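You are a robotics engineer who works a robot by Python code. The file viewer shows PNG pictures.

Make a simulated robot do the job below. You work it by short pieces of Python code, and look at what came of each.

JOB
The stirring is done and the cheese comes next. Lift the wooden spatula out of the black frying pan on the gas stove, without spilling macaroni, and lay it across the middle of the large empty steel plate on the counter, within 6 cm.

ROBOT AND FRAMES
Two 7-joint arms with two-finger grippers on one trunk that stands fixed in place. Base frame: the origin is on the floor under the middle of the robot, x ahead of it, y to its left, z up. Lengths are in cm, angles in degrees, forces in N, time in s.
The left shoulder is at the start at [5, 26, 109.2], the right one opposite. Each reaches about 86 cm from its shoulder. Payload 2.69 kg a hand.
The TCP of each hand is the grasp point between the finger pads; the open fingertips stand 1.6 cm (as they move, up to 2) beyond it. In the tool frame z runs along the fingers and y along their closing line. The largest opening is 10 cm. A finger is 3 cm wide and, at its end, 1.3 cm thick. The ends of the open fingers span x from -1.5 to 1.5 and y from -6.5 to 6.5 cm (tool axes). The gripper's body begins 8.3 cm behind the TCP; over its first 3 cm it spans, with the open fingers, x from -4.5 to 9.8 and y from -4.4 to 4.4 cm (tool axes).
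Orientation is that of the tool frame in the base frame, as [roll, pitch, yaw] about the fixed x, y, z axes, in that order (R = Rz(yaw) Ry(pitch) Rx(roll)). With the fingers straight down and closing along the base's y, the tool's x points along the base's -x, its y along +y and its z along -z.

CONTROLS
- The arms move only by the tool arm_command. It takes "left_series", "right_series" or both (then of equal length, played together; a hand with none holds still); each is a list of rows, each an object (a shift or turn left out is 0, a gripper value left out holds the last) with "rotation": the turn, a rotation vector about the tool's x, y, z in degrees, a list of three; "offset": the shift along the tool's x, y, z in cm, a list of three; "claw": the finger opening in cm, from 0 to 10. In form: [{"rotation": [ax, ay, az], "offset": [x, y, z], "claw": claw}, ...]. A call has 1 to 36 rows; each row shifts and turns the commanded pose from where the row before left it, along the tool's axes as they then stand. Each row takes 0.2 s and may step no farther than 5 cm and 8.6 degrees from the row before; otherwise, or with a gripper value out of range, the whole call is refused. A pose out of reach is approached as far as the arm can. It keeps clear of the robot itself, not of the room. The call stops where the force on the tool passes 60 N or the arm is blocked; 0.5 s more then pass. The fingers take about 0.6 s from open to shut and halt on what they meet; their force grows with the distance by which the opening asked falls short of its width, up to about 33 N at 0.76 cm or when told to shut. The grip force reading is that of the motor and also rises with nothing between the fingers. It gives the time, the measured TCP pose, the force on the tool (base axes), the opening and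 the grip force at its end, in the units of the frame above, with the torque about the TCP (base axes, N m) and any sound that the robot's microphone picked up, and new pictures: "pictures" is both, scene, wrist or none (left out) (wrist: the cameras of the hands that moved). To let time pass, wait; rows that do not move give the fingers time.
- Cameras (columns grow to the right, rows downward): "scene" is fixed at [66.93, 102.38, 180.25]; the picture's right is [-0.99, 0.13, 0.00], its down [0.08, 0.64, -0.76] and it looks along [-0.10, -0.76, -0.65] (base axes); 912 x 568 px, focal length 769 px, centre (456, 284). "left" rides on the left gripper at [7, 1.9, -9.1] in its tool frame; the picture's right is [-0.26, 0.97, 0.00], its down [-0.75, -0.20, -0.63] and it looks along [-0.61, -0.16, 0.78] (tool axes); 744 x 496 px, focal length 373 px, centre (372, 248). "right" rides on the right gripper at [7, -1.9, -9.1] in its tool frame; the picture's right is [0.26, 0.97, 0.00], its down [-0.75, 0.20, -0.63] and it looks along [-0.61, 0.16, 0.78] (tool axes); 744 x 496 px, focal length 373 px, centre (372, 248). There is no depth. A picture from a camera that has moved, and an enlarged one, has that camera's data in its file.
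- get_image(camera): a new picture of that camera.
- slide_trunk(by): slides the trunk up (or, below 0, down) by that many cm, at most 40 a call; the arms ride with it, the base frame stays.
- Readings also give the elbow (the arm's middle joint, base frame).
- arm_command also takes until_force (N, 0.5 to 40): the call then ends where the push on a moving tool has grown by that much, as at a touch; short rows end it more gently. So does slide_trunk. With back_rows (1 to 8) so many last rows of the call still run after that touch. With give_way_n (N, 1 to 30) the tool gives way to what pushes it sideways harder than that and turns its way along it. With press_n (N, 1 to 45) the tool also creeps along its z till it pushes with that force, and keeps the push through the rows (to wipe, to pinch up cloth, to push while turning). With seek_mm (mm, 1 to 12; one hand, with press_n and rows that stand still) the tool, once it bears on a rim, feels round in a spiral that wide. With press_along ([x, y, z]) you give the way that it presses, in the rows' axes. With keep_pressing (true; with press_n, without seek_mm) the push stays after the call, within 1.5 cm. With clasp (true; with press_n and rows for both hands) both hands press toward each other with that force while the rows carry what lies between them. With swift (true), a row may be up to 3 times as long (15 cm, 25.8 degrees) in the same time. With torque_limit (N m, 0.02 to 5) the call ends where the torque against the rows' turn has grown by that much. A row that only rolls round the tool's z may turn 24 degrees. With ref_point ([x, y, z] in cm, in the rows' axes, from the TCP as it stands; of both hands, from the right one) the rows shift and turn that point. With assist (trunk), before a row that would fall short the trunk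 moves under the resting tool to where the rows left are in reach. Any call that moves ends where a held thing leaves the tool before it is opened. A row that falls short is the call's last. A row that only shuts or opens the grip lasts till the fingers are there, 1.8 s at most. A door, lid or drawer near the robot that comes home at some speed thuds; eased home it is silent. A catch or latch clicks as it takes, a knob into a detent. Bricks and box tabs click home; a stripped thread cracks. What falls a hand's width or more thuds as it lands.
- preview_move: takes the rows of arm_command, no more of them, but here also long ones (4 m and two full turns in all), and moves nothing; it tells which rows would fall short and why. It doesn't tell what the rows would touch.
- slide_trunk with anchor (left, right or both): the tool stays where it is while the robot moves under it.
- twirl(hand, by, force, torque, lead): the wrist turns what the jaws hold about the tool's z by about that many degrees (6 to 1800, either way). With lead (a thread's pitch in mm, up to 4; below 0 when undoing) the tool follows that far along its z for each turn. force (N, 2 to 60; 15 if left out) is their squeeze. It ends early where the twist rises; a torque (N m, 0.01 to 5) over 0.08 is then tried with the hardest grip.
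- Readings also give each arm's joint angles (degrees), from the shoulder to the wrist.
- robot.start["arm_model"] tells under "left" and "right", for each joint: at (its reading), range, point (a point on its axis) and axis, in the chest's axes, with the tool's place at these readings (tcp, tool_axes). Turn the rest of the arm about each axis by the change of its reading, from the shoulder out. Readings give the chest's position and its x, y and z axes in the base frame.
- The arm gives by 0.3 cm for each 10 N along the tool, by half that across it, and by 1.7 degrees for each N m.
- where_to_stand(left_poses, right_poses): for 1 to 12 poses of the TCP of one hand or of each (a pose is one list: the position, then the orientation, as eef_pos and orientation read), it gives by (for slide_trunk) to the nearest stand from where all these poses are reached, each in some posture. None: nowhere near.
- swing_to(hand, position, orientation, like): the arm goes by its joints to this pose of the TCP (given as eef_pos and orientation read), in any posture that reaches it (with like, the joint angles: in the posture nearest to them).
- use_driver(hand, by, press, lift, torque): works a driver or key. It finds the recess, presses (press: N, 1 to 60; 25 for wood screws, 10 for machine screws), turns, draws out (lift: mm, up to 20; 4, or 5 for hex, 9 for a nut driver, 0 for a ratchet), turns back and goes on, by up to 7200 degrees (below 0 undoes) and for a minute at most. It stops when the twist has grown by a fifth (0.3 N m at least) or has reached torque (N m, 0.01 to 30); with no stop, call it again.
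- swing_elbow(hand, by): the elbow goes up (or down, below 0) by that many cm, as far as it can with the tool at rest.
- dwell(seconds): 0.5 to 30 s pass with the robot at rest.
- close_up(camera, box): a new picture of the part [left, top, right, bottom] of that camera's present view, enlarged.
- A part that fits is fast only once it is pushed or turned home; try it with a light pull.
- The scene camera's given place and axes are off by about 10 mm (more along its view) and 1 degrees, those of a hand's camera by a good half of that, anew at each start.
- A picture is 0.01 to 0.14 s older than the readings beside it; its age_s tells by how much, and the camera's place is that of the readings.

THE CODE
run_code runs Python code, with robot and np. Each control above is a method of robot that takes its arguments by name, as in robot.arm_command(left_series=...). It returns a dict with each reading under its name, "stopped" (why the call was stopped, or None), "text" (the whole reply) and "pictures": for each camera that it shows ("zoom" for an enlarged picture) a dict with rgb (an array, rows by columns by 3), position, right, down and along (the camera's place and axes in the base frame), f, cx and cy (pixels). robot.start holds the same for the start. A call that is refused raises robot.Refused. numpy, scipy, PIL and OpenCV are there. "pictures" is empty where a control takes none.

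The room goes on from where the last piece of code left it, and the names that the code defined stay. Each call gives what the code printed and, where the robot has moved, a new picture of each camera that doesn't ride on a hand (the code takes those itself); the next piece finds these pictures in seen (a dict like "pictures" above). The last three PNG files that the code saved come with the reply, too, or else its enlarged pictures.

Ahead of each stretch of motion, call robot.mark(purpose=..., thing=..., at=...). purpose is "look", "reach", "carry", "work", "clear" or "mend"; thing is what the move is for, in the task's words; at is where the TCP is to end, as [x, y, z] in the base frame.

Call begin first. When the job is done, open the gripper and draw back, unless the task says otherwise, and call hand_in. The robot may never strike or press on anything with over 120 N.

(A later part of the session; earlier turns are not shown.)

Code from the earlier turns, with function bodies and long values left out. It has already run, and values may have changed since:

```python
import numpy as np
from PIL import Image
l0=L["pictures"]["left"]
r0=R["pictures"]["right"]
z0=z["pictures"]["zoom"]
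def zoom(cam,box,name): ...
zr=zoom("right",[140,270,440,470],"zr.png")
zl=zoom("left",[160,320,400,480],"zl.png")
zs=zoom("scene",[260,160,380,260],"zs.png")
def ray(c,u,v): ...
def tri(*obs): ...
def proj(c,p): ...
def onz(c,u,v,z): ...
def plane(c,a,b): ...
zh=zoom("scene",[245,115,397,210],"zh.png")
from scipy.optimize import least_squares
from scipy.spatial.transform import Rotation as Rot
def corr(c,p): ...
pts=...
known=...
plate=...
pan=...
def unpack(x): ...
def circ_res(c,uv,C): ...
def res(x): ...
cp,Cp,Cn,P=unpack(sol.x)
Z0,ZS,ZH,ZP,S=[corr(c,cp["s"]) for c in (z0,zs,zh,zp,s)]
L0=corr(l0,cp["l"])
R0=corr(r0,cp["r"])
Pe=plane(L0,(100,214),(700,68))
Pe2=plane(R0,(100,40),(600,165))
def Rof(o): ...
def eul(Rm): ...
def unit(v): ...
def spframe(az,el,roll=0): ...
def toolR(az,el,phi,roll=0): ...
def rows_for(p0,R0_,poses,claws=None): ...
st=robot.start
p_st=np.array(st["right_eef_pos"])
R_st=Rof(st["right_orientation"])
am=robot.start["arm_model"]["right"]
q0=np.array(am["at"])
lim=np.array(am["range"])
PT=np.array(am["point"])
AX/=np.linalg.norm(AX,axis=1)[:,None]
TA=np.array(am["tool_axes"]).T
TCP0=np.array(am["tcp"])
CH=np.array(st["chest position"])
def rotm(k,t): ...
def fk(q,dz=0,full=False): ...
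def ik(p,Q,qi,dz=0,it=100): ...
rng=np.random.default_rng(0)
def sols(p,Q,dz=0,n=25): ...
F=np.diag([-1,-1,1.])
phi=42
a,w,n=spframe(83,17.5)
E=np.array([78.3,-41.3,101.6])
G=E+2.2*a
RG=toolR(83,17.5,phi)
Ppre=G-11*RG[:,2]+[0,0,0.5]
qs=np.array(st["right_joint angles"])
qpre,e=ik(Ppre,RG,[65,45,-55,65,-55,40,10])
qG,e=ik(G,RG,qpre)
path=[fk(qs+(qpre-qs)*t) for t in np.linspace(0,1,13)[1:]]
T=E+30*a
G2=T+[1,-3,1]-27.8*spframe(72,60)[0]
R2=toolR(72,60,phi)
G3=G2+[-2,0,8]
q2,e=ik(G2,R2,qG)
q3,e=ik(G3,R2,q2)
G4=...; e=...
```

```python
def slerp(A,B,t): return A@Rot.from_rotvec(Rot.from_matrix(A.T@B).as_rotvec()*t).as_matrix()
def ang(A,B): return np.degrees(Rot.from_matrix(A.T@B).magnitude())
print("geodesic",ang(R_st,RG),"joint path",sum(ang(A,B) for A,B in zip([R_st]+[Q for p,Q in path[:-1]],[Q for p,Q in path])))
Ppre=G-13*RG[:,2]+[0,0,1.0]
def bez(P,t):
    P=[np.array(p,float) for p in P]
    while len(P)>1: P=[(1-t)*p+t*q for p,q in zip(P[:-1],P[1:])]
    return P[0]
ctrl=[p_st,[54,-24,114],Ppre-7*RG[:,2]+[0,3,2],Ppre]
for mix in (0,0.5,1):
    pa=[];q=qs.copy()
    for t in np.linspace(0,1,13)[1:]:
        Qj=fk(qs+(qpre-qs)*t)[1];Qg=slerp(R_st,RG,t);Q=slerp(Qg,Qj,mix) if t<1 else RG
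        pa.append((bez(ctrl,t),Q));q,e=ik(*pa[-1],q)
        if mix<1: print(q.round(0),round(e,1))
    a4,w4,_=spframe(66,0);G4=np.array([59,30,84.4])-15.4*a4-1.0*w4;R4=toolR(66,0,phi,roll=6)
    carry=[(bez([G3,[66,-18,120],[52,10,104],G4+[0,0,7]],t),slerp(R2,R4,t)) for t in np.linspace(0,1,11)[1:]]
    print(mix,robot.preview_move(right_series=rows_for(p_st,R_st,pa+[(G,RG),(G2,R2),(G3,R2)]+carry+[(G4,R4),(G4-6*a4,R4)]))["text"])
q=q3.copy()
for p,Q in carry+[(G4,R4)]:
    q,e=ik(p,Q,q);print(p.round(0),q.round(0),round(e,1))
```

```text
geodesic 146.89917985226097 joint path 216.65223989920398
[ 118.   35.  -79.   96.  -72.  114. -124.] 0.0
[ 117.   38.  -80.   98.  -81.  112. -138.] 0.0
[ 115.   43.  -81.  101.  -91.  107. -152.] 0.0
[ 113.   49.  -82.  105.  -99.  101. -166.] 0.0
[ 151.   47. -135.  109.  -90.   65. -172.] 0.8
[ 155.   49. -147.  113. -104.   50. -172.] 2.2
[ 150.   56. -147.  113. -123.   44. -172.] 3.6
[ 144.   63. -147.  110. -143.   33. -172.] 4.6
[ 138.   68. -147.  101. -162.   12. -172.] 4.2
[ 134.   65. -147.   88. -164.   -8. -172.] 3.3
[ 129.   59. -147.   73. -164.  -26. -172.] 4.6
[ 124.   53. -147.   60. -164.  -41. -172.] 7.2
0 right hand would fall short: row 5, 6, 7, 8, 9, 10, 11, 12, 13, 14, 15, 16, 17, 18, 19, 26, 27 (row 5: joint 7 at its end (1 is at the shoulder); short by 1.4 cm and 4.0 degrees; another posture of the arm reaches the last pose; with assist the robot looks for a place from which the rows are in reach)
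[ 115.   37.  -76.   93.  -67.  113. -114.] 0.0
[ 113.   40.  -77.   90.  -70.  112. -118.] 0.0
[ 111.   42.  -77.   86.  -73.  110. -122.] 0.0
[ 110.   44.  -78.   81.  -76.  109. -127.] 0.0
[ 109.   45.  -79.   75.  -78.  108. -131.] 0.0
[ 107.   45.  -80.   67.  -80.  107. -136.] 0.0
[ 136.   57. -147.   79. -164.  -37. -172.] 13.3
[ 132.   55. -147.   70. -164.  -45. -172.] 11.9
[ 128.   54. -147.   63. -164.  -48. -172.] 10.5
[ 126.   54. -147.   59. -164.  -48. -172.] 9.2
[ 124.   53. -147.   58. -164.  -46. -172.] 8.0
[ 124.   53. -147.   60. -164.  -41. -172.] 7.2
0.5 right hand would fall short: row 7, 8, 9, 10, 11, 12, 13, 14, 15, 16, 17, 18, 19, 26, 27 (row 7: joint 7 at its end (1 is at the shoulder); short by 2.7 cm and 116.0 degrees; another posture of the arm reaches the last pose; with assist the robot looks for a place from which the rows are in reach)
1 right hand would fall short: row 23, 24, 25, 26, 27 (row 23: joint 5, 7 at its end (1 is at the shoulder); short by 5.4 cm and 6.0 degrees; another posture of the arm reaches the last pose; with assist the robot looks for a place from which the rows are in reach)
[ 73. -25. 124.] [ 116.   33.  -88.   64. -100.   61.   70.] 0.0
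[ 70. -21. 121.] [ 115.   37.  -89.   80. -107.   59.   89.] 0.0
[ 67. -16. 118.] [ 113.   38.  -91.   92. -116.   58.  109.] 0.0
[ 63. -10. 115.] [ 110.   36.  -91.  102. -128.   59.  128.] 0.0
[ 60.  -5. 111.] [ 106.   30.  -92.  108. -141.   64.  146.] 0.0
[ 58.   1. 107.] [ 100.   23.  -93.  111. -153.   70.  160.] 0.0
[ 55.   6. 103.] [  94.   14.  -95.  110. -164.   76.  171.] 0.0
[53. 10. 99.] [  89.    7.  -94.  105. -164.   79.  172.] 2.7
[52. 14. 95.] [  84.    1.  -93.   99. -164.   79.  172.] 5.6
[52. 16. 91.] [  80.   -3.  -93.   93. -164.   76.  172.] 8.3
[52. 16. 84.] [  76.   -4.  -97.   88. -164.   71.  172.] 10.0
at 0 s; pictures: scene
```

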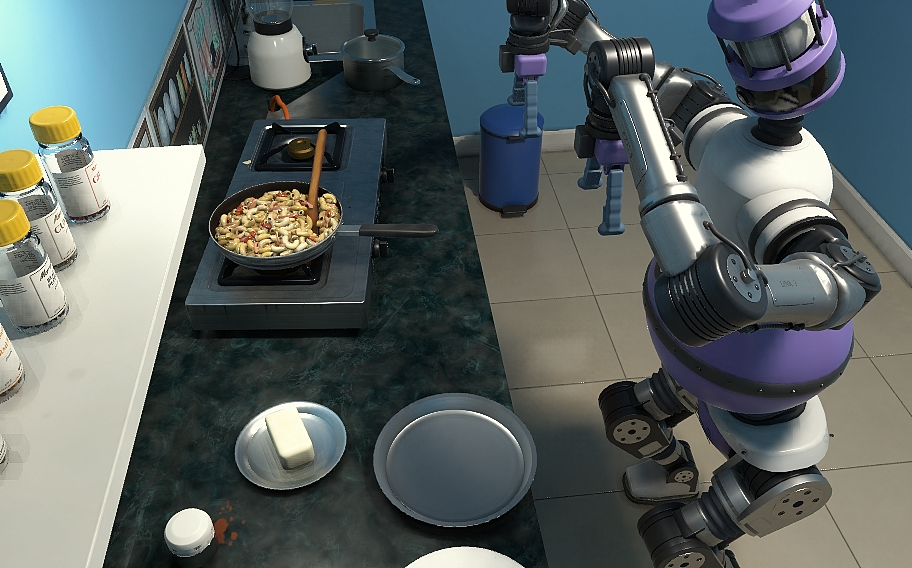

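```python
pa=[(bez(ctrl,t),fk(qs+(qpre-qs)*t)[1] if t<1 else RG) for t in np.linspace(0,1,11)[1:]]
a_t=RG.T@a   # spatula axis in the tool frame
q5,e=ik(G4+[0,0,9],R4,[45,-5,-85,85,-42,-65,0]);print(q5,e)
for qstart in (q3, ik(G3,R2,[90,30,-45,45,-110,70,40])[0]):
    print("from",qstart)
    carry=[fk(qstart+(q5-qstart)*t) for t in np.linspace(0,1,17)[1:]]
    for p,Q in carry[::2]: print(p.round(0),"tip",(p+28*Q@a_t).round(0),"n",(-Q[:,1]).round(2))
    print(robot.preview_move(right_series=rows_for(p_st,R_st,pa+[(G,RG),(G2,R2),(G3,R2)]+carry+[(G4,R4),(G4-6*a4,R4)]))["text"])
```

```text
[ 49.46  -4.8  -78.28  93.65 -31.31 -72.43 -12.59] 7.68033685905967e-05
from [116.08  25.89 -86.72  43.42 -96.08  63.71  51.21]
[ 78. -22. 123.] tip [81. -8. 99.] n [0.09 0.85 0.53]
[ 78.  -9. 117.] tip [79.  8. 96.] n [-0.22  0.77  0.6 ]
[ 75.   2. 113.] tip [74. 23. 95.] n [-0.43  0.58  0.69]
[ 71.  10. 110.] tip [68. 34. 97.] n [-0.52  0.36  0.78]
[ 66.  14. 108.] tip [ 64.  42. 101.] n [-0.51  0.17  0.84]
[ 62.  17. 105.] tip [ 63.  45. 104.] n [-0.42  0.03  0.9 ]
[ 59.  17. 101.] tip [ 64.  45. 104.] n [-0.27 -0.04  0.96]
[55. 17. 96.] tip [64. 43. 98.] n [-0.04 -0.05  1.  ]
every row is in reach
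from [ 104.88   22.26  -54.08   43.47 -122.6    74.27   47.28]
[ 78. -22. 124.] tip [ 82.  -8. 100.] n [0.07 0.85 0.53]
[ 78. -10. 121.] tip [ 81.   8. 100.] n [-0.28  0.76  0.58]
[ 75.   1. 118.] tip [ 76.  23. 101.] n [-0.52  0.56  0.65]
[ 71.   9. 116.] tip [ 70.  34. 105.] n [-0.62  0.32  0.72]
[ 66.  13. 114.] tip [ 65.  41. 109.] n [-0.61  0.11  0.78]
[ 63.  15. 110.] tip [ 64.  43. 112.] n [-0.51 -0.03  0.86]
[ 60.  16. 105.] tip [ 65.  43. 109.] n [-0.33 -0.09  0.94]
[55. 16. 97.] tip [ 65.  42. 100.] n [-0.06 -0.08  1.  ]
every row is in reach
at 0 s; pictures: scene
```

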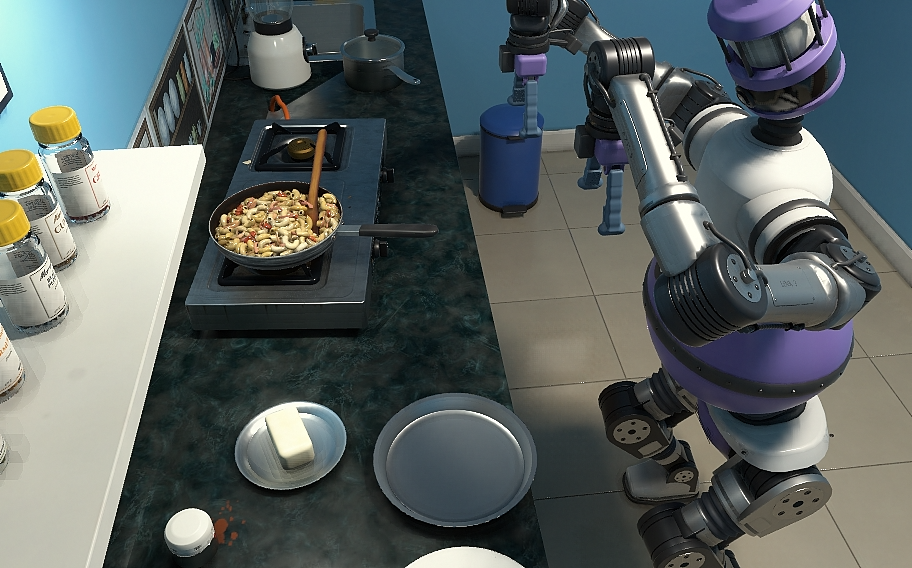

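```python
def resample(fn,N=None,ease=True,maxd=3.0,maxa=7.5):
    ts=np.linspace(0,1,201);ps=[fn(t) for t in ts]
    c=np.r_[0,np.cumsum([max(np.linalg.norm(b[0]-a_[0])/maxd,ang(a_[1],b[1])/maxa) for a_,b in zip(ps[:-1],ps[1:])])]
    if N is None: N=int(np.ceil(c[-1]))+(3 if ease else 0)
    wts=np.ones(N)
    if ease and N>=5: wts[0]=wts[-1]=0.35;wts[1]=wts[-2]=0.7
    u=np.cumsum(wts)/wts.sum()*c[-1]
    return [fn(float(np.interp(x,c,ts))) for x in u]
def appr(t):
    Qj=fk(qs+(qpre-qs)*t)[1]
    return bez(ctrl,t),Qj
pa=resample(appr,maxa=8.2);pa[-1]=(Ppre,RG)
print(len(pa))
claws=[10-5*min(1,max(0,(i-8)/14)) if i in (12,16,22) else None for i in range(len(pa))]
claws=[None]*len(pa);claws[len(pa)//2]=5.0
rows=rows_for(p_st,R_st,pa,claws)
print(max(np.linalg.norm(r["rotation"]) for r in rows),max(np.linalg.norm(r["offset"]) for r in rows))
pv=robot.preview_move(right_series=rows)["text"];print(pv)
if "every row" in pv:
    robot.mark(purpose="reach",thing="wooden spatula",at=[float(v) for v in G])
    r=robot.arm_command(right_series=rows,pictures="both");print(r["text"]);print(Ppre,eul(RG))
    r1=r["pictures"]["right"];Image.fromarray(r1["rgb"]).save("r1.png")
```

```text
30
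7.713917212500189 1.8200972798992465
every row is in reach
time: 6.5
left_eef_pos: [35.48, 12.52, 117.0]
left_orientation: [179.9, 0.0, 179.9]
left_ft_force: [-0.3, -0.4, 1.0]
left_moment: [0.03, 0.0, 0.03]
left_width: 9.98
left_finger_force: 0.1
left_joint angles: [116.3, 29.7, -69.4, 102.6, 122.7, -115.1, 84.7]
left_elbow: [31.13, 40.63, 122.98]
right_eef_pos: [67.82, -46.28, 104.58]
right_orientation: [-101.8, -12.8, -53.5]
right_ft_force: [-0.2, -0.5, 0.7]
right_moment: [0.0, -0.05, 0.01]
right_width: 5.06
right_finger_force: 0.1
right_joint angles: [89.2, 68.3, -90.1, 69.2, -19.3, 34.4, 2.5]
right_elbow: [19.1, -55.84, 109.06]
right joints allow a turn about the tool's z of: [200.0, -190.0]
trunk travel left (down, up): [-15.0, 17.3]
chest position: [-0.05, -0.03, 109.24]
chest axes: [[1.0, 0.0, -0.0001], [0.0, 1.0, 0.0001], [0.0001, -0.0001, 1.0]]
[ 67.96 -46.27 104.55] [-101.91  -12.91  -53.65]
at 6 s; pictures: scene, r1.png
```

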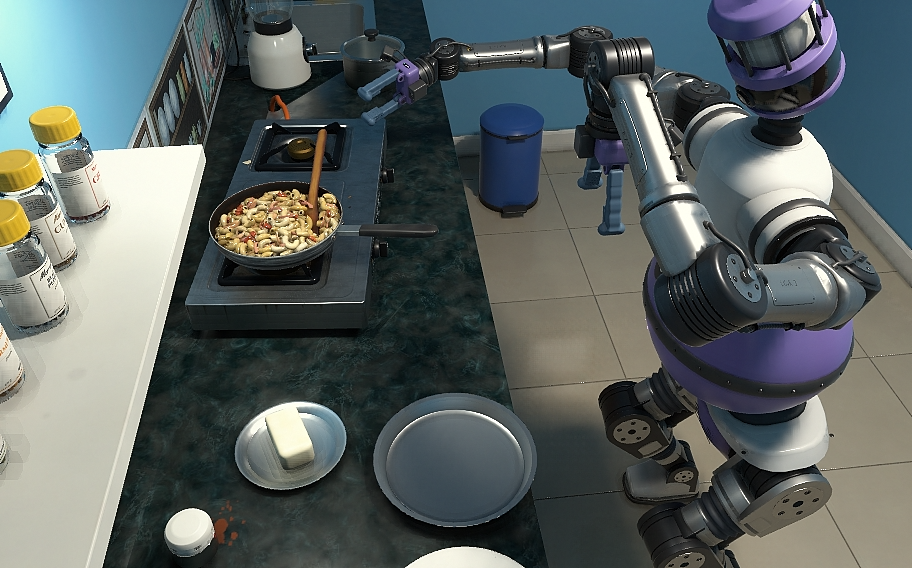

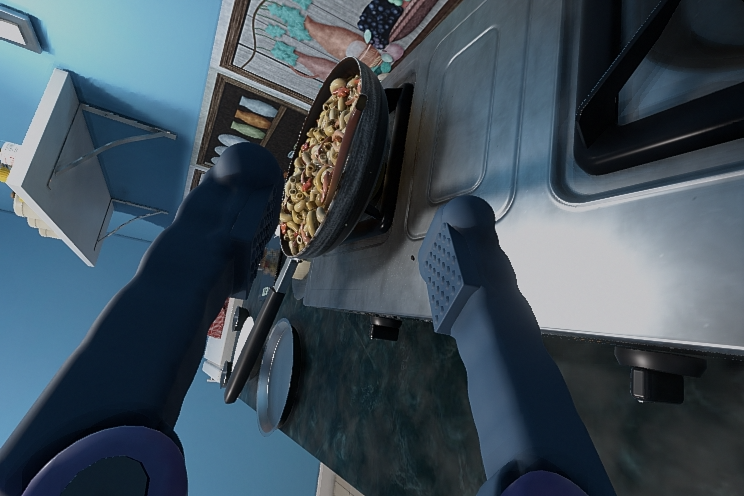

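```python
zr1=zoom("right",[200,40,530,260],"zr1.png")
zr1b=zoom("right",[280,80,430,180],"zr1b.png")
zs1=zoom("scene",[290,55,450,155],"zs1.png")
last=r
```

```text
zr1.png {'position': array([ 64.36, -55.99, 109.44]), 'right': array([ 0.12, -0.49, -0.86]), 'down': array([-0.95,  0.19, -0.23]), 'along': array([ 0.27,  0.85, -0.45]), 'f': 841.1, 'cx': 387.8, 'cy': 468.9, 'age_s': 0.086} (496, 744, 3)
zr1b.png {'position': array([ 64.36, -55.99, 109.44]), 'right': array([ 0.12, -0.49, -0.86]), 'down': array([-0.95,  0.19, -0.23]), 'along': array([ 0.27,  0.85, -0.45]), 'f': 1850.4, 'cx': 456.3, 'cy': 833.3, 'age_s': 0.086} (496, 744, 3)
zs1.png {'position': array([ 66.93, 102.38, 180.25]), 'right': array([-0.99,  0.13,  0.  ]), 'down': array([ 0.08,  0.64, -0.76]), 'along': array([-0.1 , -0.76, -0.65]), 'f': 4367.5, 'cx': 944.5, 'cy': 1300.7, 'age_s': 0.076} (568, 912, 3)
at 6 s; pictures: zr1.png, zr1b.png, zs1.png
```

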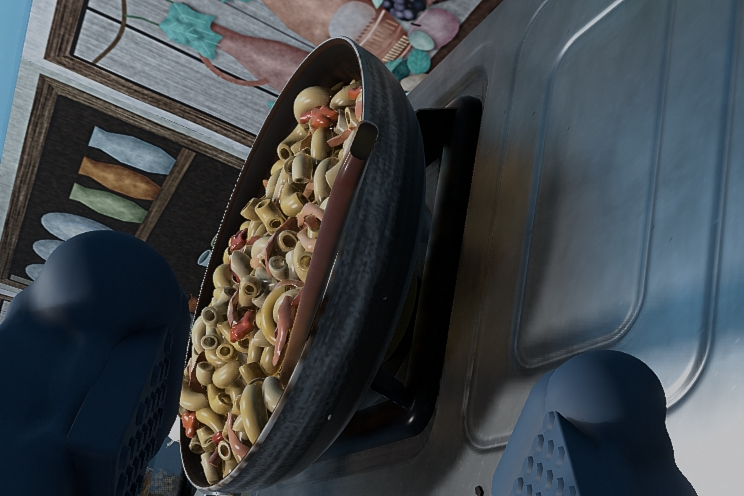

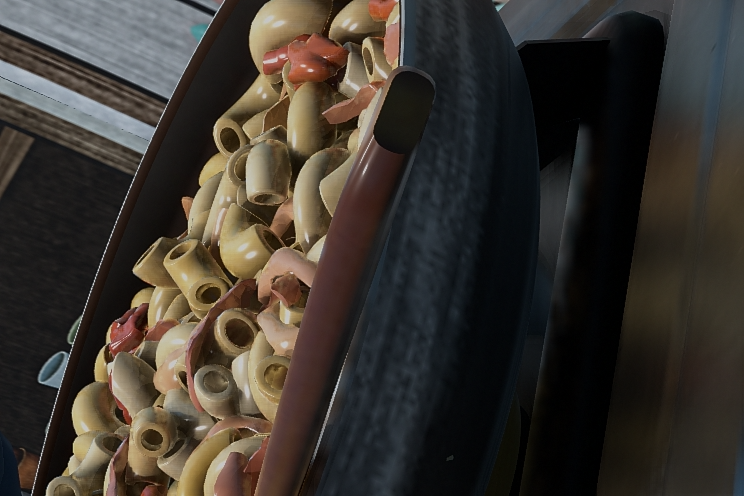

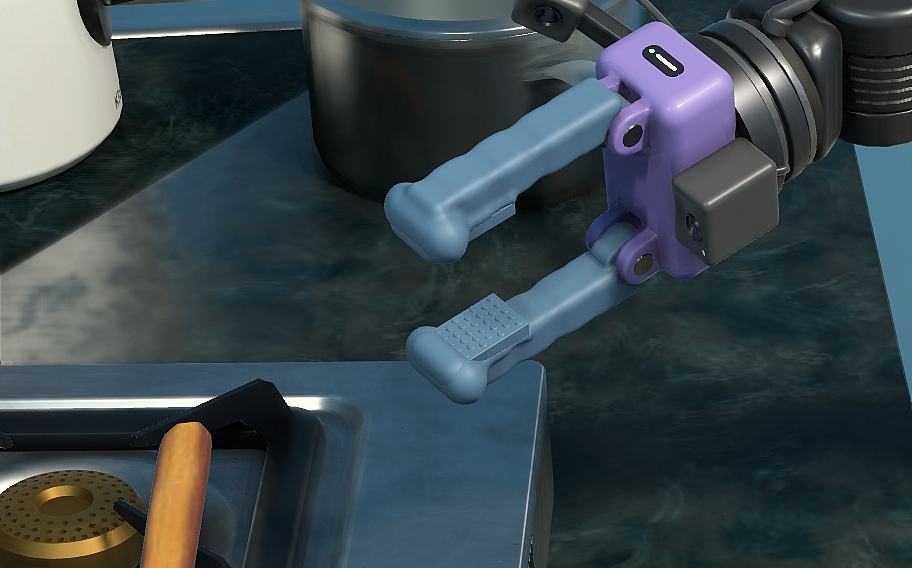

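```python
def corr2(c,p,k):
    if k=="s": return corr(c,p)
    B=np.c_[c["right"],c["down"],c["along"]]
    return corr(c,np.r_[B@p[:3],B@p[3:]])
pts["crumb"]=[("s",zs,625,269),("r",zr,171,51),("r",zr1,479,491)]
pts["endtop"]=[("s",zh,467,86),("r",zr1b,382,102)]
pts["htip"]=[("s",z0,785,357),("r",zr,697,43),("l",zl,288,36),("r",r1,229,402)]
names=list(pts)
pan2=pan+[("r",zr1,[(340,37),(362,100),(187,360),(245,161),(213,250),(300,66),(250,452)])]
plate2=plate+[("r",r1,[(283,318.5),(257.5,390),(267,435.5),(293,360)])]
p1=np.array(last["right_eef_pos"]);R1=Rof(last["right_orientation"])
known2=known+[(zs1,427,222,p1+R1@[0,-3.2,1.1]),(zs1,447,364,p1+R1@[0,3.2,1.1])]
lines=[("r",zr,[(35,254),(130,249),(220,244)]),("l",zl,[(77,353),(125,337),(170,323)]),("s",zh,[(461,130),(443,250),(425,370),(412,470)]),("r",zr1b,[(365,215),(327,335),(290,460)])]
def res2(x):
    cp,Cp,Cn,P=unpack(x[:-5]);E_=x[-5:-2];a_=spframe(x[-2],x[-1])[0];r=[]
    r+=list(cp["s"]/[.7,.9,.9,.7,.7,.7]);r+=list(cp["r"]/[.4,.4,.4,.45,.45,.45]);r+=list(cp["l"]/[.4,.4,.4,.45,.45,.45])
    for n_,p in zip(names,P):
        for k,c,u,v in pts[n_]: r+=list((proj(corr2(c,cp[k],k),p)-[u,v])/3)
    for c,u,v,p in known2: r+=list((proj(corr(c,cp["s"]),p)-[u,v])/[5,8])
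    for k,c,uv in plate2: r+=list(circ_res(corr2(c,cp[k],k),np.array(uv,float),Cp)/2.5)
    for k,c,uv in pan2: r+=list(circ_res(corr2(c,cp[k],k),np.array(uv,float),Cn)/2.5)
    r+=list((proj(corr2(zr1b,cp["r"],"r"),E_)-[404,110])/4)
    r+=list((P[names.index("endtop")]-E_-0.4*spframe(x[-2],x[-1])[2])/0.1)
    for k,c,uv in lines:
        cc=corr2(c,cp[k],k);A_=proj(cc,E_);B_=proj(cc,E_+15*a_);t=unit(B_-A_)
        for p in uv: e=np.array(p)-A_;r.append((t[0]*e[1]-t[1]*e[0])/3)
    return np.array(r)
x0=np.r_[cp["s"],np.zeros(12),Cp,Cn,np.array([tri(*[o[1:] for o in pts[n_]])[0] for n_ in names]).ravel(),E,83,17.5]
sol=least_squares(res2,x0,loss="soft_l1")
cp2,Cp2,Cn2,P_=unpack(sol.x[:-5])
print(cp2);print("plate",Cp2,"pan",Cn2);print(dict(zip(names,P_)));print("E,az,el",sol.x[-5:]);print(sol.fun)
cov=np.linalg.inv(sol.jac.T@sol.jac);print(np.sqrt(np.diag(cov))[-5:],np.sqrt(np.diag(cov))[18:26])
E2=sol.x[-5:-2];az2,el2=sol.x[-2:]
a,w,n=spframe(az2,el2);cc=corr2(zr1b,cp2["r"],"r")
for dw,dn in ((-.8,0),(.8,0),(0,.4),(0,-.4)): print(dw,dn,proj(cc,E2+dw*w+dn*n))
```

```text
{'s': array([-0.07, -0.37, -0.59,  0.03, -0.02,  1.  ]), 'r': array([ 0.56, -0.04, -0.  ,  0.51,  0.19,  0.3 ]), 'l': array([ 0.66, -0.  , -0.03,  0.36,  0.06, -0.6 ])}
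plate [58.8  30.15 84.51 12.41] pan [ 86.47 -16.95  97.61  12.06]
{'riv1': array([ 75.99, -10.77,  96.63]), 'riv2': array([ 74.36, -14.92,  96.67]), 'red': array([79.72, -9.46, 97.64]), 'htip': array([57.59, -6.28, 99.78]), 'crumb': array([ 73.62, -29.07,  90.43]), 'endtop': array([ 77.91, -40.04, 102.43])}
E,az,el [ 77.9  -40.1  102.18  82.42  17.09]
[-0.1  -0.41 -0.66  0.04 -0.03  1.43  1.4  -0.09 -0.    1.13  0.41  0.66  1.64 -0.   -0.07  0.8   0.14 -1.33  0.01 -0.26 -0.19  0.12  0.38 -0.4
  0.18  0.19 -0.31  0.25  0.09  0.05  0.08 -0.18 -0.34  0.01  0.53 -0.17 -0.13  0.26 -0.14 -0.04  0.03 -0.   -0.67  0.25 -0.13 -0.04  0.02  0.06
  0.05  0.19 -0.17  0.19 -0.37 -0.03 -0.9   0.22 -0.88 -0.04  0.96  1.16 -0.09 -0.12  0.16  0.   -0.36 -1.81 -0.69  0.25  0.05 -0.11 -0.12  1.17
 -0.19 -0.82 -0.24 -1.28 -0.56  0.85 -0.13  0.55  0.99  1.09 -0.2   0.78 -0.25  0.32 -0.23  0.73  0.32 -0.74 -0.11 -0.08 -0.64  0.1  -0.02 -0.12
  0.17  0.34  0.85 -0.34 -0.17 -0.88  0.12  0.48 -0.51  0.36  1.73 -0.77 -0.17  0.28  0.11 -0.03  2.1  -2.52  0.29  1.75 -0.24 -0.82 -0.41  0.33
 -0.09 -0.23 -0.27 -0.35 -0.36 -0.12 -0.61 -1.37  0.15  0.03 -0.18  0.04  0.12  0.51  0.25  0.23  0.21 -0.47  0.86  0.44 -0.82]
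[0.14 0.22 0.16 0.51 0.44] [0.14 0.24 0.19 0.06 0.15 0.14 0.15 0.06]
-0.8 0 [389.71 174.03]
0.8 0 [415.34  43.91]
0 0.4 [367.59  98.89]
0 -0.4 [437.4  118.13]
at 6 s; pictures: none, as the robot has not moved
```

```python
def cur(): return np.array(last["right_eef_pos"]),Rof(last["right_orientation"])
RG=toolR(az2,el2,phi);G=E2+1.9*a+0.15*n
p1,R1=cur()
ctrl=[p1,G-7*RG[:,2],G-3*RG[:,2],G]
pa=resample(lambda t:(bez(ctrl,t),slerp(R1,RG,t)),maxd=2.5)
claws=[None]*len(pa);claws[0]=3.6
rows=rows_for(p1,R1,pa,claws)
pv=robot.preview_move(right_series=rows)["text"];print(pv,len(rows))
if "every row" in pv:
    robot.mark(purpose="reach",thing="wooden spatula",at=[float(v) for v in G])
    last=robot.arm_command(right_series=rows,pictures="both");print(last["text"]);print(G,eul(RG))
    r2=last["pictures"]["right"];Image.fromarray(r2["rgb"]).save("r2.png")
    zr2=zoom("right",[230,110,500,290],"zr2.png")
    zs2=zoom("scene",[260,85,420,185],"zs2.png")
```

```text
every row is in reach 9
time: 8.7
left_eef_pos: [35.48, 12.53, 117.0]
left_orientation: [179.9, 0.0, 179.9]
left_ft_force: [0.4, 0.0, 0.4]
left_moment: [-0.02, -0.01, -0.03]
left_width: 9.98
left_finger_force: 0.0
left_joint angles: [116.1, 29.8, -69.5, 103.0, 122.5, -114.9, 84.8]
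left_elbow: [31.08, 41.06, 122.99]
right_eef_pos: [78.12, -38.14, 101.56]
right_orientation: [-101.8, -12.8, -54.1]
right_ft_force: [-0.4, -0.4, -0.6]
right_moment: [0.0, 0.01, -0.01]
right_width: 3.62
right_finger_force: 0.0
right_joint angles: [85.8, 46.0, -89.2, 48.0, -16.8, 31.9, -1.1]
right_elbow: [29.13, -48.07, 107.86]
right joints allow a turn about the tool's z of: [200.0, -190.0]
trunk travel left (down, up): [-15.0, 17.3]
chest position: [0.03, -0.03, 109.52]
chest axes: [[1.0, 0.0, -0.0001], [0.0, 1.0, 0.0], [0.0001, 0.0, 1.0]]
[ 78.15 -38.25 101.77] [-101.63  -12.62  -54.29]
zr2.png {'position': array([ 74.62, -48.05, 106.75]), 'right': array([ 0.11, -0.49, -0.87]), 'down': array([-0.95,  0.2 , -0.23]), 'along': array([ 0.28,  0.85, -0.44]), 'f': 1028.0, 'cx': 391.3, 'cy': 380.3, 'age_s': 0.078} (496, 744, 3)
zs2.png {'position': array([ 66.93, 102.38, 180.25]), 'right': array([-0.99,  0.13,  0.  ]), 'down': array([ 0.08,  0.64, -0.76]), 'along': array([-0.1 , -0.76, -0.65]), 'f': 4367.5, 'cx': 1114.9, 'cy': 1130.3, 'age_s': 0.068} (568, 912, 3)
at 9 s; pictures: scene, r2.png, zr2.png, zs2.png
```

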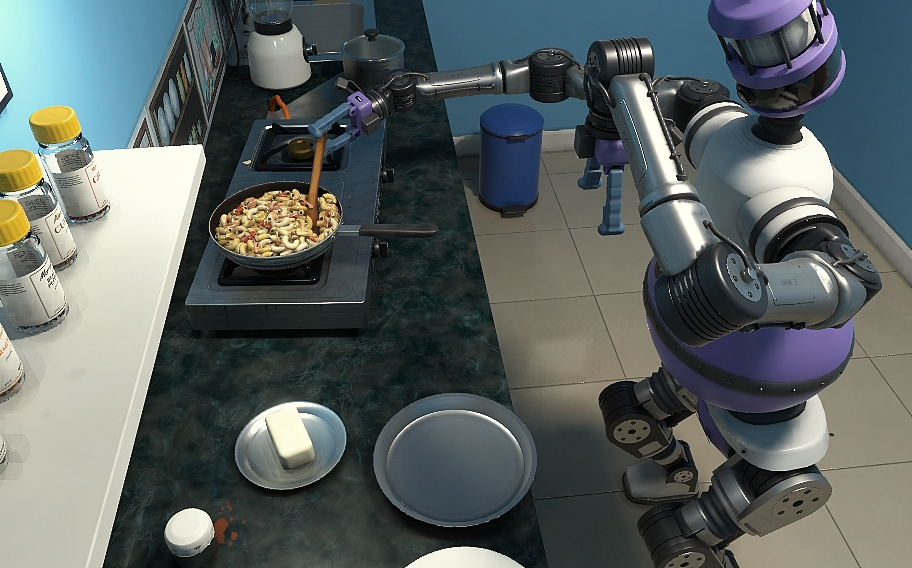

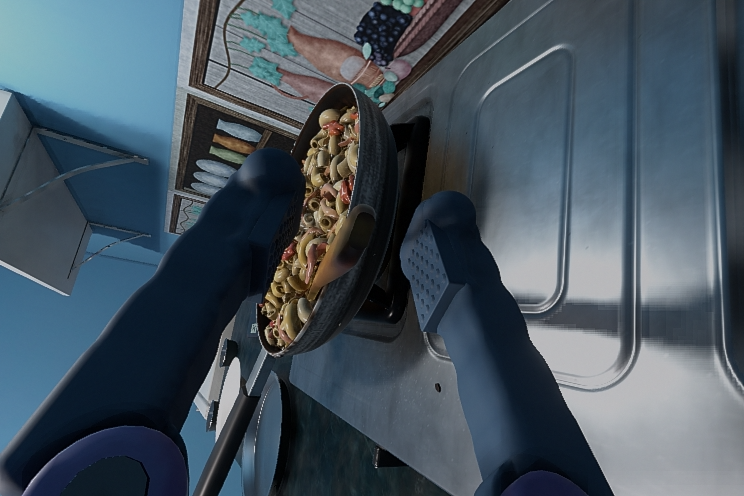

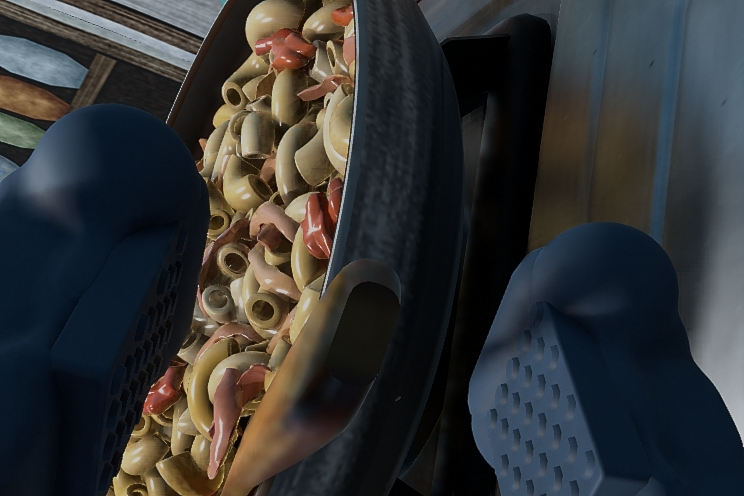

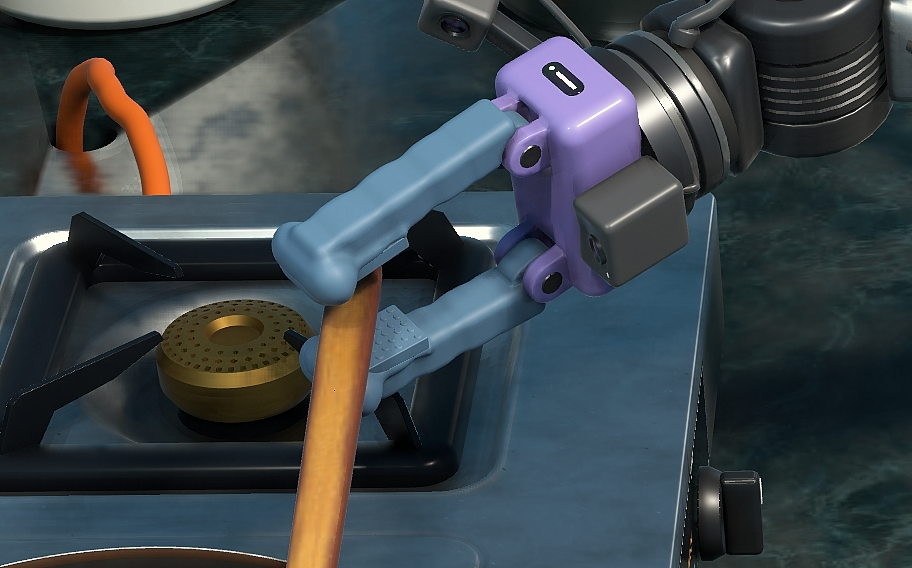

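```python
p2,R2_=cur()
def res3(x):
    r=res2(x);cpp=unpack(x[:-5])[0]
    return np.r_[r,(proj(corr2(zr2,cpp["r"],"r"),x[-5:-2])-[364,332])/5,(proj(corr2(r2,cpp["r"],"r"),unpack(x[:-5])[3][names.index("crumb")])-[437,387])/1.5,
       (proj(corr(zs2,cpp["s"]),p2+R2_@[0,-2.5,1.1])-[313,262])/[5,8],(proj(corr(zs2,cpp["s"]),p2+R2_@[0,2.5,1.1])-[342,376])/[5,8]]
sol3=least_squares(res3,sol.x,loss="soft_l1")
cp3,Cp3,Cn3,P_=unpack(sol3.x[:-5]);print(cp3,Cp3,Cn3,sol3.x[-5:],sol3.fun[-8:])
E3=sol3.x[-5:-2];a3,w3,n3=spframe(*sol3.x[-2:])
print("end in tool",R2_.T@(E3-p2),"axis in tool",R2_.T@a3)
for cpx in (np.zeros(6),cp3["r"]):
    c=corr2(zr2,cpx,"r");print(proj(c,p2),proj(c,p2+R2_@[1.1,-2.5,1.1]),proj(c,p2+R2_@[1.1,2.5,1.1]))
```

```text
{'s': array([-0.15, -0.36, -0.58,  0.02, -0.05,  1.03]), 'r': array([ 0.63,  0.02, -0.1 ,  0.59,  0.09,  0.28]), 'l': array([ 0.67, -0.02, -0.05,  0.34,  0.04, -0.61])} [58.79 30.14 84.51 12.41] [ 86.49 -16.97  97.64  12.07] [ 77.94 -40.09 102.17  82.43  17.09] [ 1.07  0.3   0.59  0.38  0.98  0.66 -0.39 -1.41]
end in tool [ 1.57  0.   -1.32] axis in tool [-0.74 -0.    0.67]
[394.32 364.78] [203.72 184.2 ] [619.52 280.46]
[337.52 373.67] [147.08 195.89] [562.83 289.15]
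at 9 s; pictures: none, as the robot has not moved
```

```python
robot.mark(purpose="reach",thing="wooden spatula",at=[float(v) for v in p2])
last=robot.arm_command(right_series=[{"claw":0.0}],pictures="both");print(last["text"])
zr3=zoom("right",[200,70,560,370],"zr3.png")
zs3=zoom("scene",[195,105,450,305],"zs3.png")
```

```text
time: 9.2
left_eef_pos: [35.47, 12.54, 117.0]
left_orientation: [179.9, 0.0, 179.9]
left_ft_force: [0.3, 0.0, 0.5]
left_mean force: [0.02, 0.05, -0.21]
left_moment: [-0.05, -0.02, 0.04]
left_width: 9.98
left_finger_force: 0.0
left_joint angles: [116.0, 29.8, -69.5, 103.0, 122.5, -114.9, 84.8]
left_elbow: [31.08, 41.06, 122.99]
right_eef_pos: [78.13, -38.12, 101.56]
right_orientation: [-101.8, -12.8, -54.1]
right_ft_force: [0.4, 0.9, 0.6]
right_mean force: [-0.02, -0.11, -0.1]
right_moment: [0.0, 0.04, -0.05]
right_width: 0.66
right_finger_force: 32.8
right_joint angles: [85.8, 45.9, -89.2, 48.0, -16.8, 31.9, -1.0]
right_elbow: [29.13, -48.07, 107.86]
right joints allow a turn about the tool's z of: [200.0, -190.0]
trunk travel left (down, up): [-15.0, 17.3]
chest position: [0.02, -0.02, 109.52]
chest axes: [[1.0, 0.0, 0.0], [0.0, 1.0, -0.0001], [0.0, 0.0001, 1.0]]
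zr3.png {'position': array([ 74.62, -48.02, 106.76]), 'right': array([ 0.11, -0.49, -0.87]), 'down': array([-0.95,  0.2 , -0.23]), 'along': array([ 0.28,  0.85, -0.44]), 'f': 616.8, 'cx': 358.8, 'cy': 294.3, 'age_s': 0.078} (496, 744, 3)
zs3.png {'position': array([ 66.93, 102.38, 180.25]), 'right': array([-0.99,  0.13,  0.  ]), 'down': array([ 0.08,  0.64, -0.76]), 'along': array([-0.1 , -0.76, -0.65]), 'f': 2183.8, 'cx': 835.1, 'cy': 508.4, 'age_s': 0.096} (568, 912, 3)
at 10 s; pictures: scene, zr3.png, zs3.png
```

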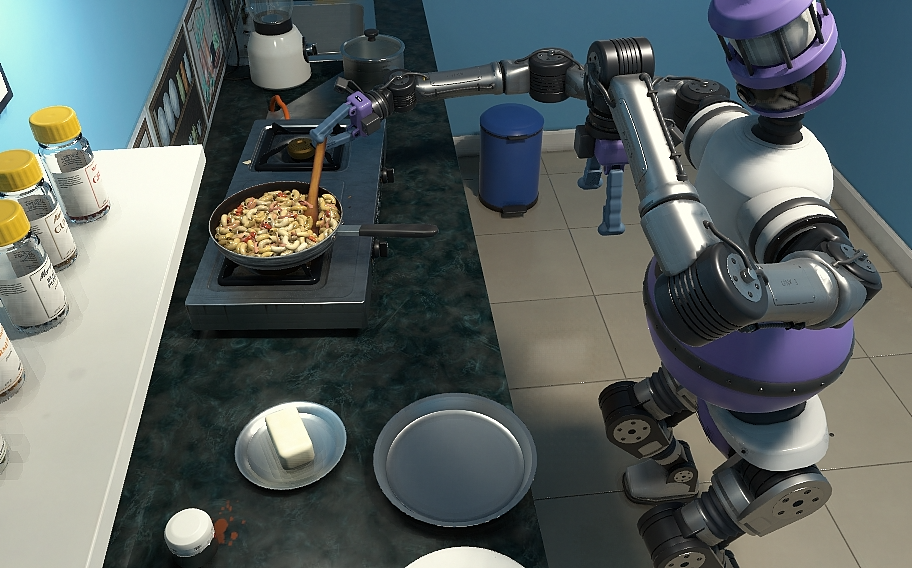

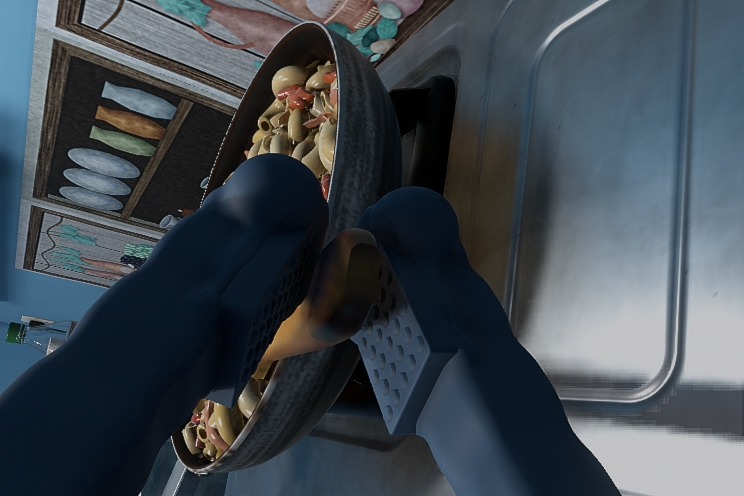

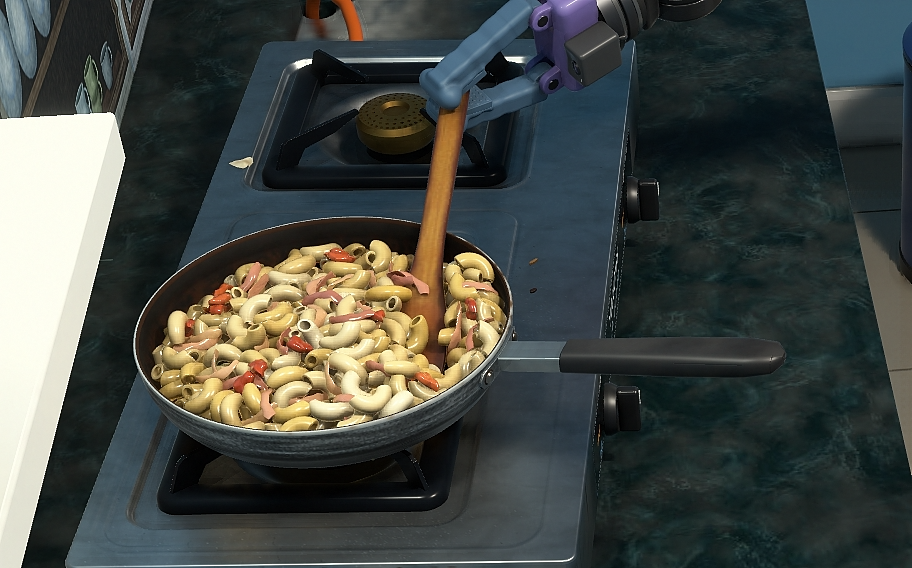

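```python
pg,Rg=cur()
Lg=27.5  # TCP to the blade's tip, estimated
a_t=np.array([-np.cos(np.radians(phi)),0,np.sin(np.radians(phi))])
T0=pg+Lg*(Rg@a_t);print("tip",T0)
def stage(T,az0,el0,az1,el1,ds,N,extra=(0,0,0),roll0=0,roll1=0):
    wts=np.ones(N);wts[0]=wts[-1]=0.4;wts[1]=wts[-2]=0.75;u=np.cumsum(wts)/wts.sum();out=[];T=T.copy();up=0
    for t in u:
        az=az0+(az1-az0)*t;el=el0+(el1-el0)*t;aa=spframe(az,el)[0]
        T=T-aa*ds*(t-up)+np.array(extra)*(t-up);up=t
        out.append((T-Lg*aa,toolR(az,el,phi,roll0+(roll1-roll0)*t)))
    return out,T
s1,T1=stage(T0,82.4,17.2,80,38,2.0,12)
s2,T2=stage(T1,80,38,66,62,3.0,14,extra=(1.2,0,0))
s3,T3=stage(T2,66,62,62,62,1.0,5,extra=(1.0,0,4))
print(T1,T2,T3,s1[-1][0],s2[-1][0],s3[-1][0])
print(robot.preview_move(right_series=rows_for(pg,Rg,s1+s2+s3))["text"])
robot.mark(purpose="carry",thing="wooden spatula",at=[float(v) for v in s3[-1][0]])
last=robot.arm_command(right_series=rows_for(pg,Rg,s1),pictures="both");print(last["text"])
zs4=zoom("scene",[200,150,400,290],"zs4.png")
zl4=zoom("left",[160,320,400,480],"zl4.png")
Image.fromarray(last["pictures"]["right"]["rgb"]).save("r4.png")
```

```text
tip [ 81.52 -12.09  93.36]
[ 81.25 -13.82  94.31] [ 81.91 -15.61  96.62] [ 82.7  -16.03 101.51] [ 77.49 -35.16 111.24] [ 76.66 -27.4  120.91] [ 76.64 -27.43 125.79]
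every row is in reach
time: 15.8
left_eef_pos: [35.48, 12.53, 117.0]
left_orientation: [179.9, 0.0, 179.9]
left_ft_force: [-0.5, 0.0, -0.5]
left_moment: [0.01, -0.01, 0.01]
left_width: 9.98
left_finger_force: 0.1
left_joint angles: [116.0, 29.8, -69.5, 102.9, 122.5, -114.9, 84.8]
left_elbow: [31.08, 41.06, 122.99]
right_eef_pos: [77.63, -35.23, 111.31]
right_orientation: [-117.6, -27.2, -51.5]
right_ft_force: [-0.6, -0.6, -1.1]
right_moment: [-0.1, 0.05, 0.04]
right_width: 0.7
right_finger_force: 32.5
right_joint angles: [113.9, 42.2, -118.2, 56.7, -39.6, 28.5, 27.2]
right_elbow: [28.69, -46.94, 119.02]
right joints allow a turn about the tool's z of: [170.0, -210.0]
trunk travel left (down, up): [-15.0, 17.3]
chest position: [0.02, -0.03, 109.52]
chest axes: [[1.0, 0.0, -0.0001], [0.0, 1.0, 0.0], [0.0001, 0.0, 1.0]]
zs4.png {'position': array([ 66.93, 102.38, 180.25]), 'right': array([-0.99,  0.13,  0.  ]), 'down': array([ 0.08,  0.64, -0.76]), 'along': array([-0.1 , -0.76, -0.65]), 'f': 3119.7, 'cx': 1088.9, 'cy': 543.7, 'age_s': 0.088} (568, 912, 3)
zl4.png {'position': array([ 28.59,  14.33, 126.28]), 'right': array([0.26, 0.97, 0.  ]), 'down': array([ 0.75, -0.2 ,  0.63]), 'along': array([ 0.61, -0.16, -0.78]), 'f': 1156.5, 'cx': 657.2, 'cy': -223.2, 'age_s': 0.08} (496, 744, 3)
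at 17 s; pictures: scene, zs4.png, zl4.png, r4.png
```

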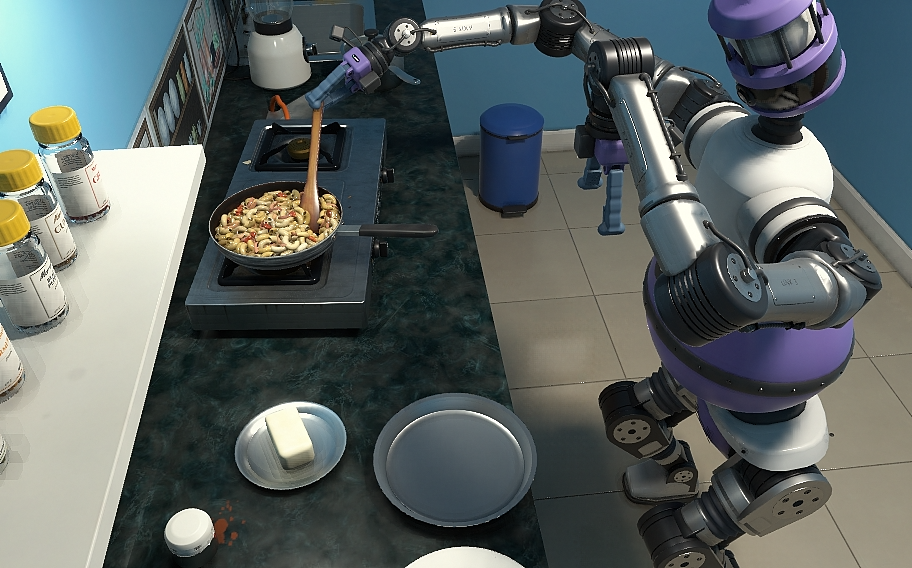

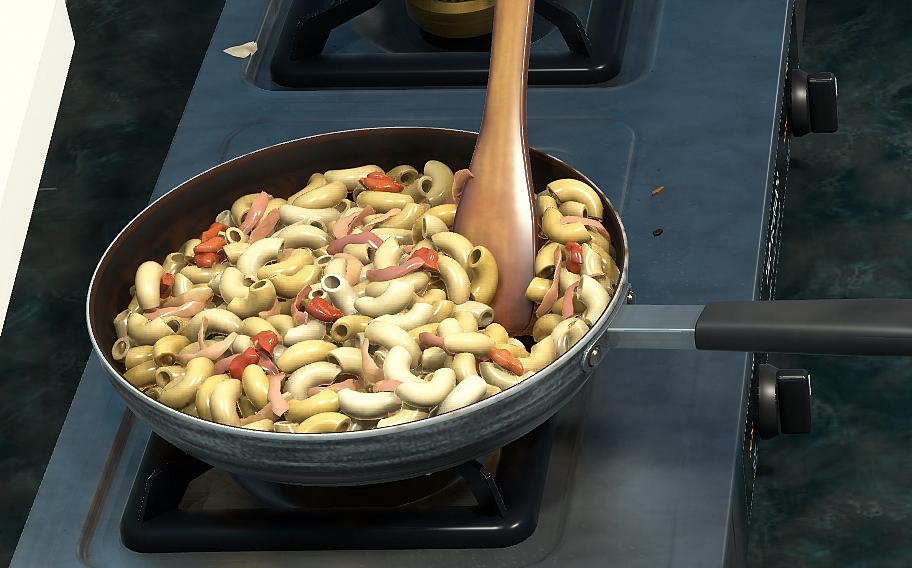

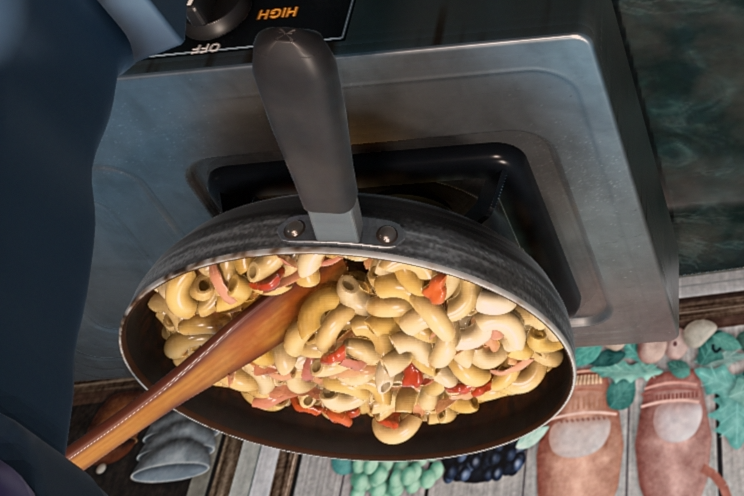

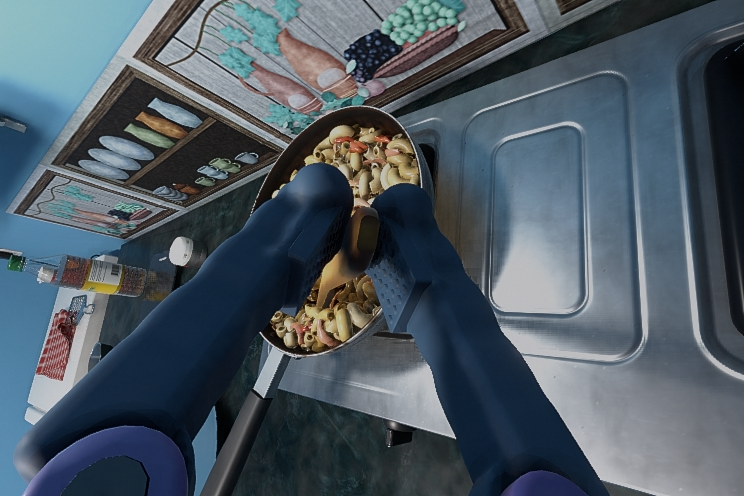

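```python
pc,Rc=cur()
s2,T2=stage(T1,80,38,68,60,3.2,14,extra=(1.0,0,0))
s3,T3=stage(T2,68,60,65,61,1.0,5,extra=(0.8,0,2.6))
allp=s2[:-2]+s2[-1:]+s3[1:]
rows=rows_for(pc,Rc,allp)
pv=robot.preview_move(right_series=rows)["text"];print(pv,T3)
if "every row" in pv:
    last=robot.arm_command(right_series=rows,pictures="both");print(last["text"])
    zs5=zoom("scene",[200,130,420,290],"zs5.png")
    zl5=zoom("left",[150,320,420,496],"zl5.png")
    r5=last["pictures"]["right"];Image.fromarray(r5["rgb"]).save("r5.png")
```

```text
every row is in reach [ 82.29 -16.23 100.21]
time: 23.4
left_eef_pos: [35.47, 12.53, 117.0]
left_orientation: [179.9, 0.0, 179.9]
left_ft_force: [0.2, -0.6, 0.4]
left_moment: [0.02, 0.0, -0.03]
left_width: 9.98
left_finger_force: 0.0
left_joint angles: [116.3, 29.6, -69.4, 102.5, 122.7, -115.2, 84.7]
left_elbow: [31.03, 40.42, 123.09]
right_eef_pos: [76.58, -28.35, 124.48]
right_orientation: [-140.2, -40.5, -53.4]
right_ft_force: [-1.0, 0.7, 0.0]
right_moment: [-0.02, -0.03, -0.04]
right_width: 0.7
right_finger_force: 32.2
right_joint angles: [128.8, 20.9, -124.1, 45.8, -72.5, 52.3, 61.3]
right_elbow: [30.38, -35.95, 127.77]
right joints allow a turn about the tool's z of: [110.0, -230.0]
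trunk travel left (down, up): [-15.0, 17.3]
chest position: [0.04, -0.12, 109.2]
chest axes: [[1.0, 0.0, 0.0], [0.0, 1.0, 0.0], [0.0, 0.0, 1.0]]
zs5.png {'position': array([ 66.93, 102.38, 180.25]), 'right': array([-0.99,  0.13,  0.  ]), 'down': array([ 0.08,  0.64, -0.76]), 'along': array([-0.1 , -0.76, -0.65]), 'f': 2729.7, 'cx': 974.3, 'cy': 546.7, 'age_s': 0.074} (568, 912, 3)
zl5.png {'position': array([ 28.59,  14.34, 126.28]), 'right': array([0.26, 0.97, 0.  ]), 'down': array([ 0.75, -0.2 ,  0.63]), 'along': array([ 0.61, -0.16, -0.78]), 'f': 1028.0, 'cx': 611.7, 'cy': -187.4, 'age_s': 0.095} (496, 744, 3)
at 23 s; pictures: scene, zs5.png, zl5.png, r5.png
```

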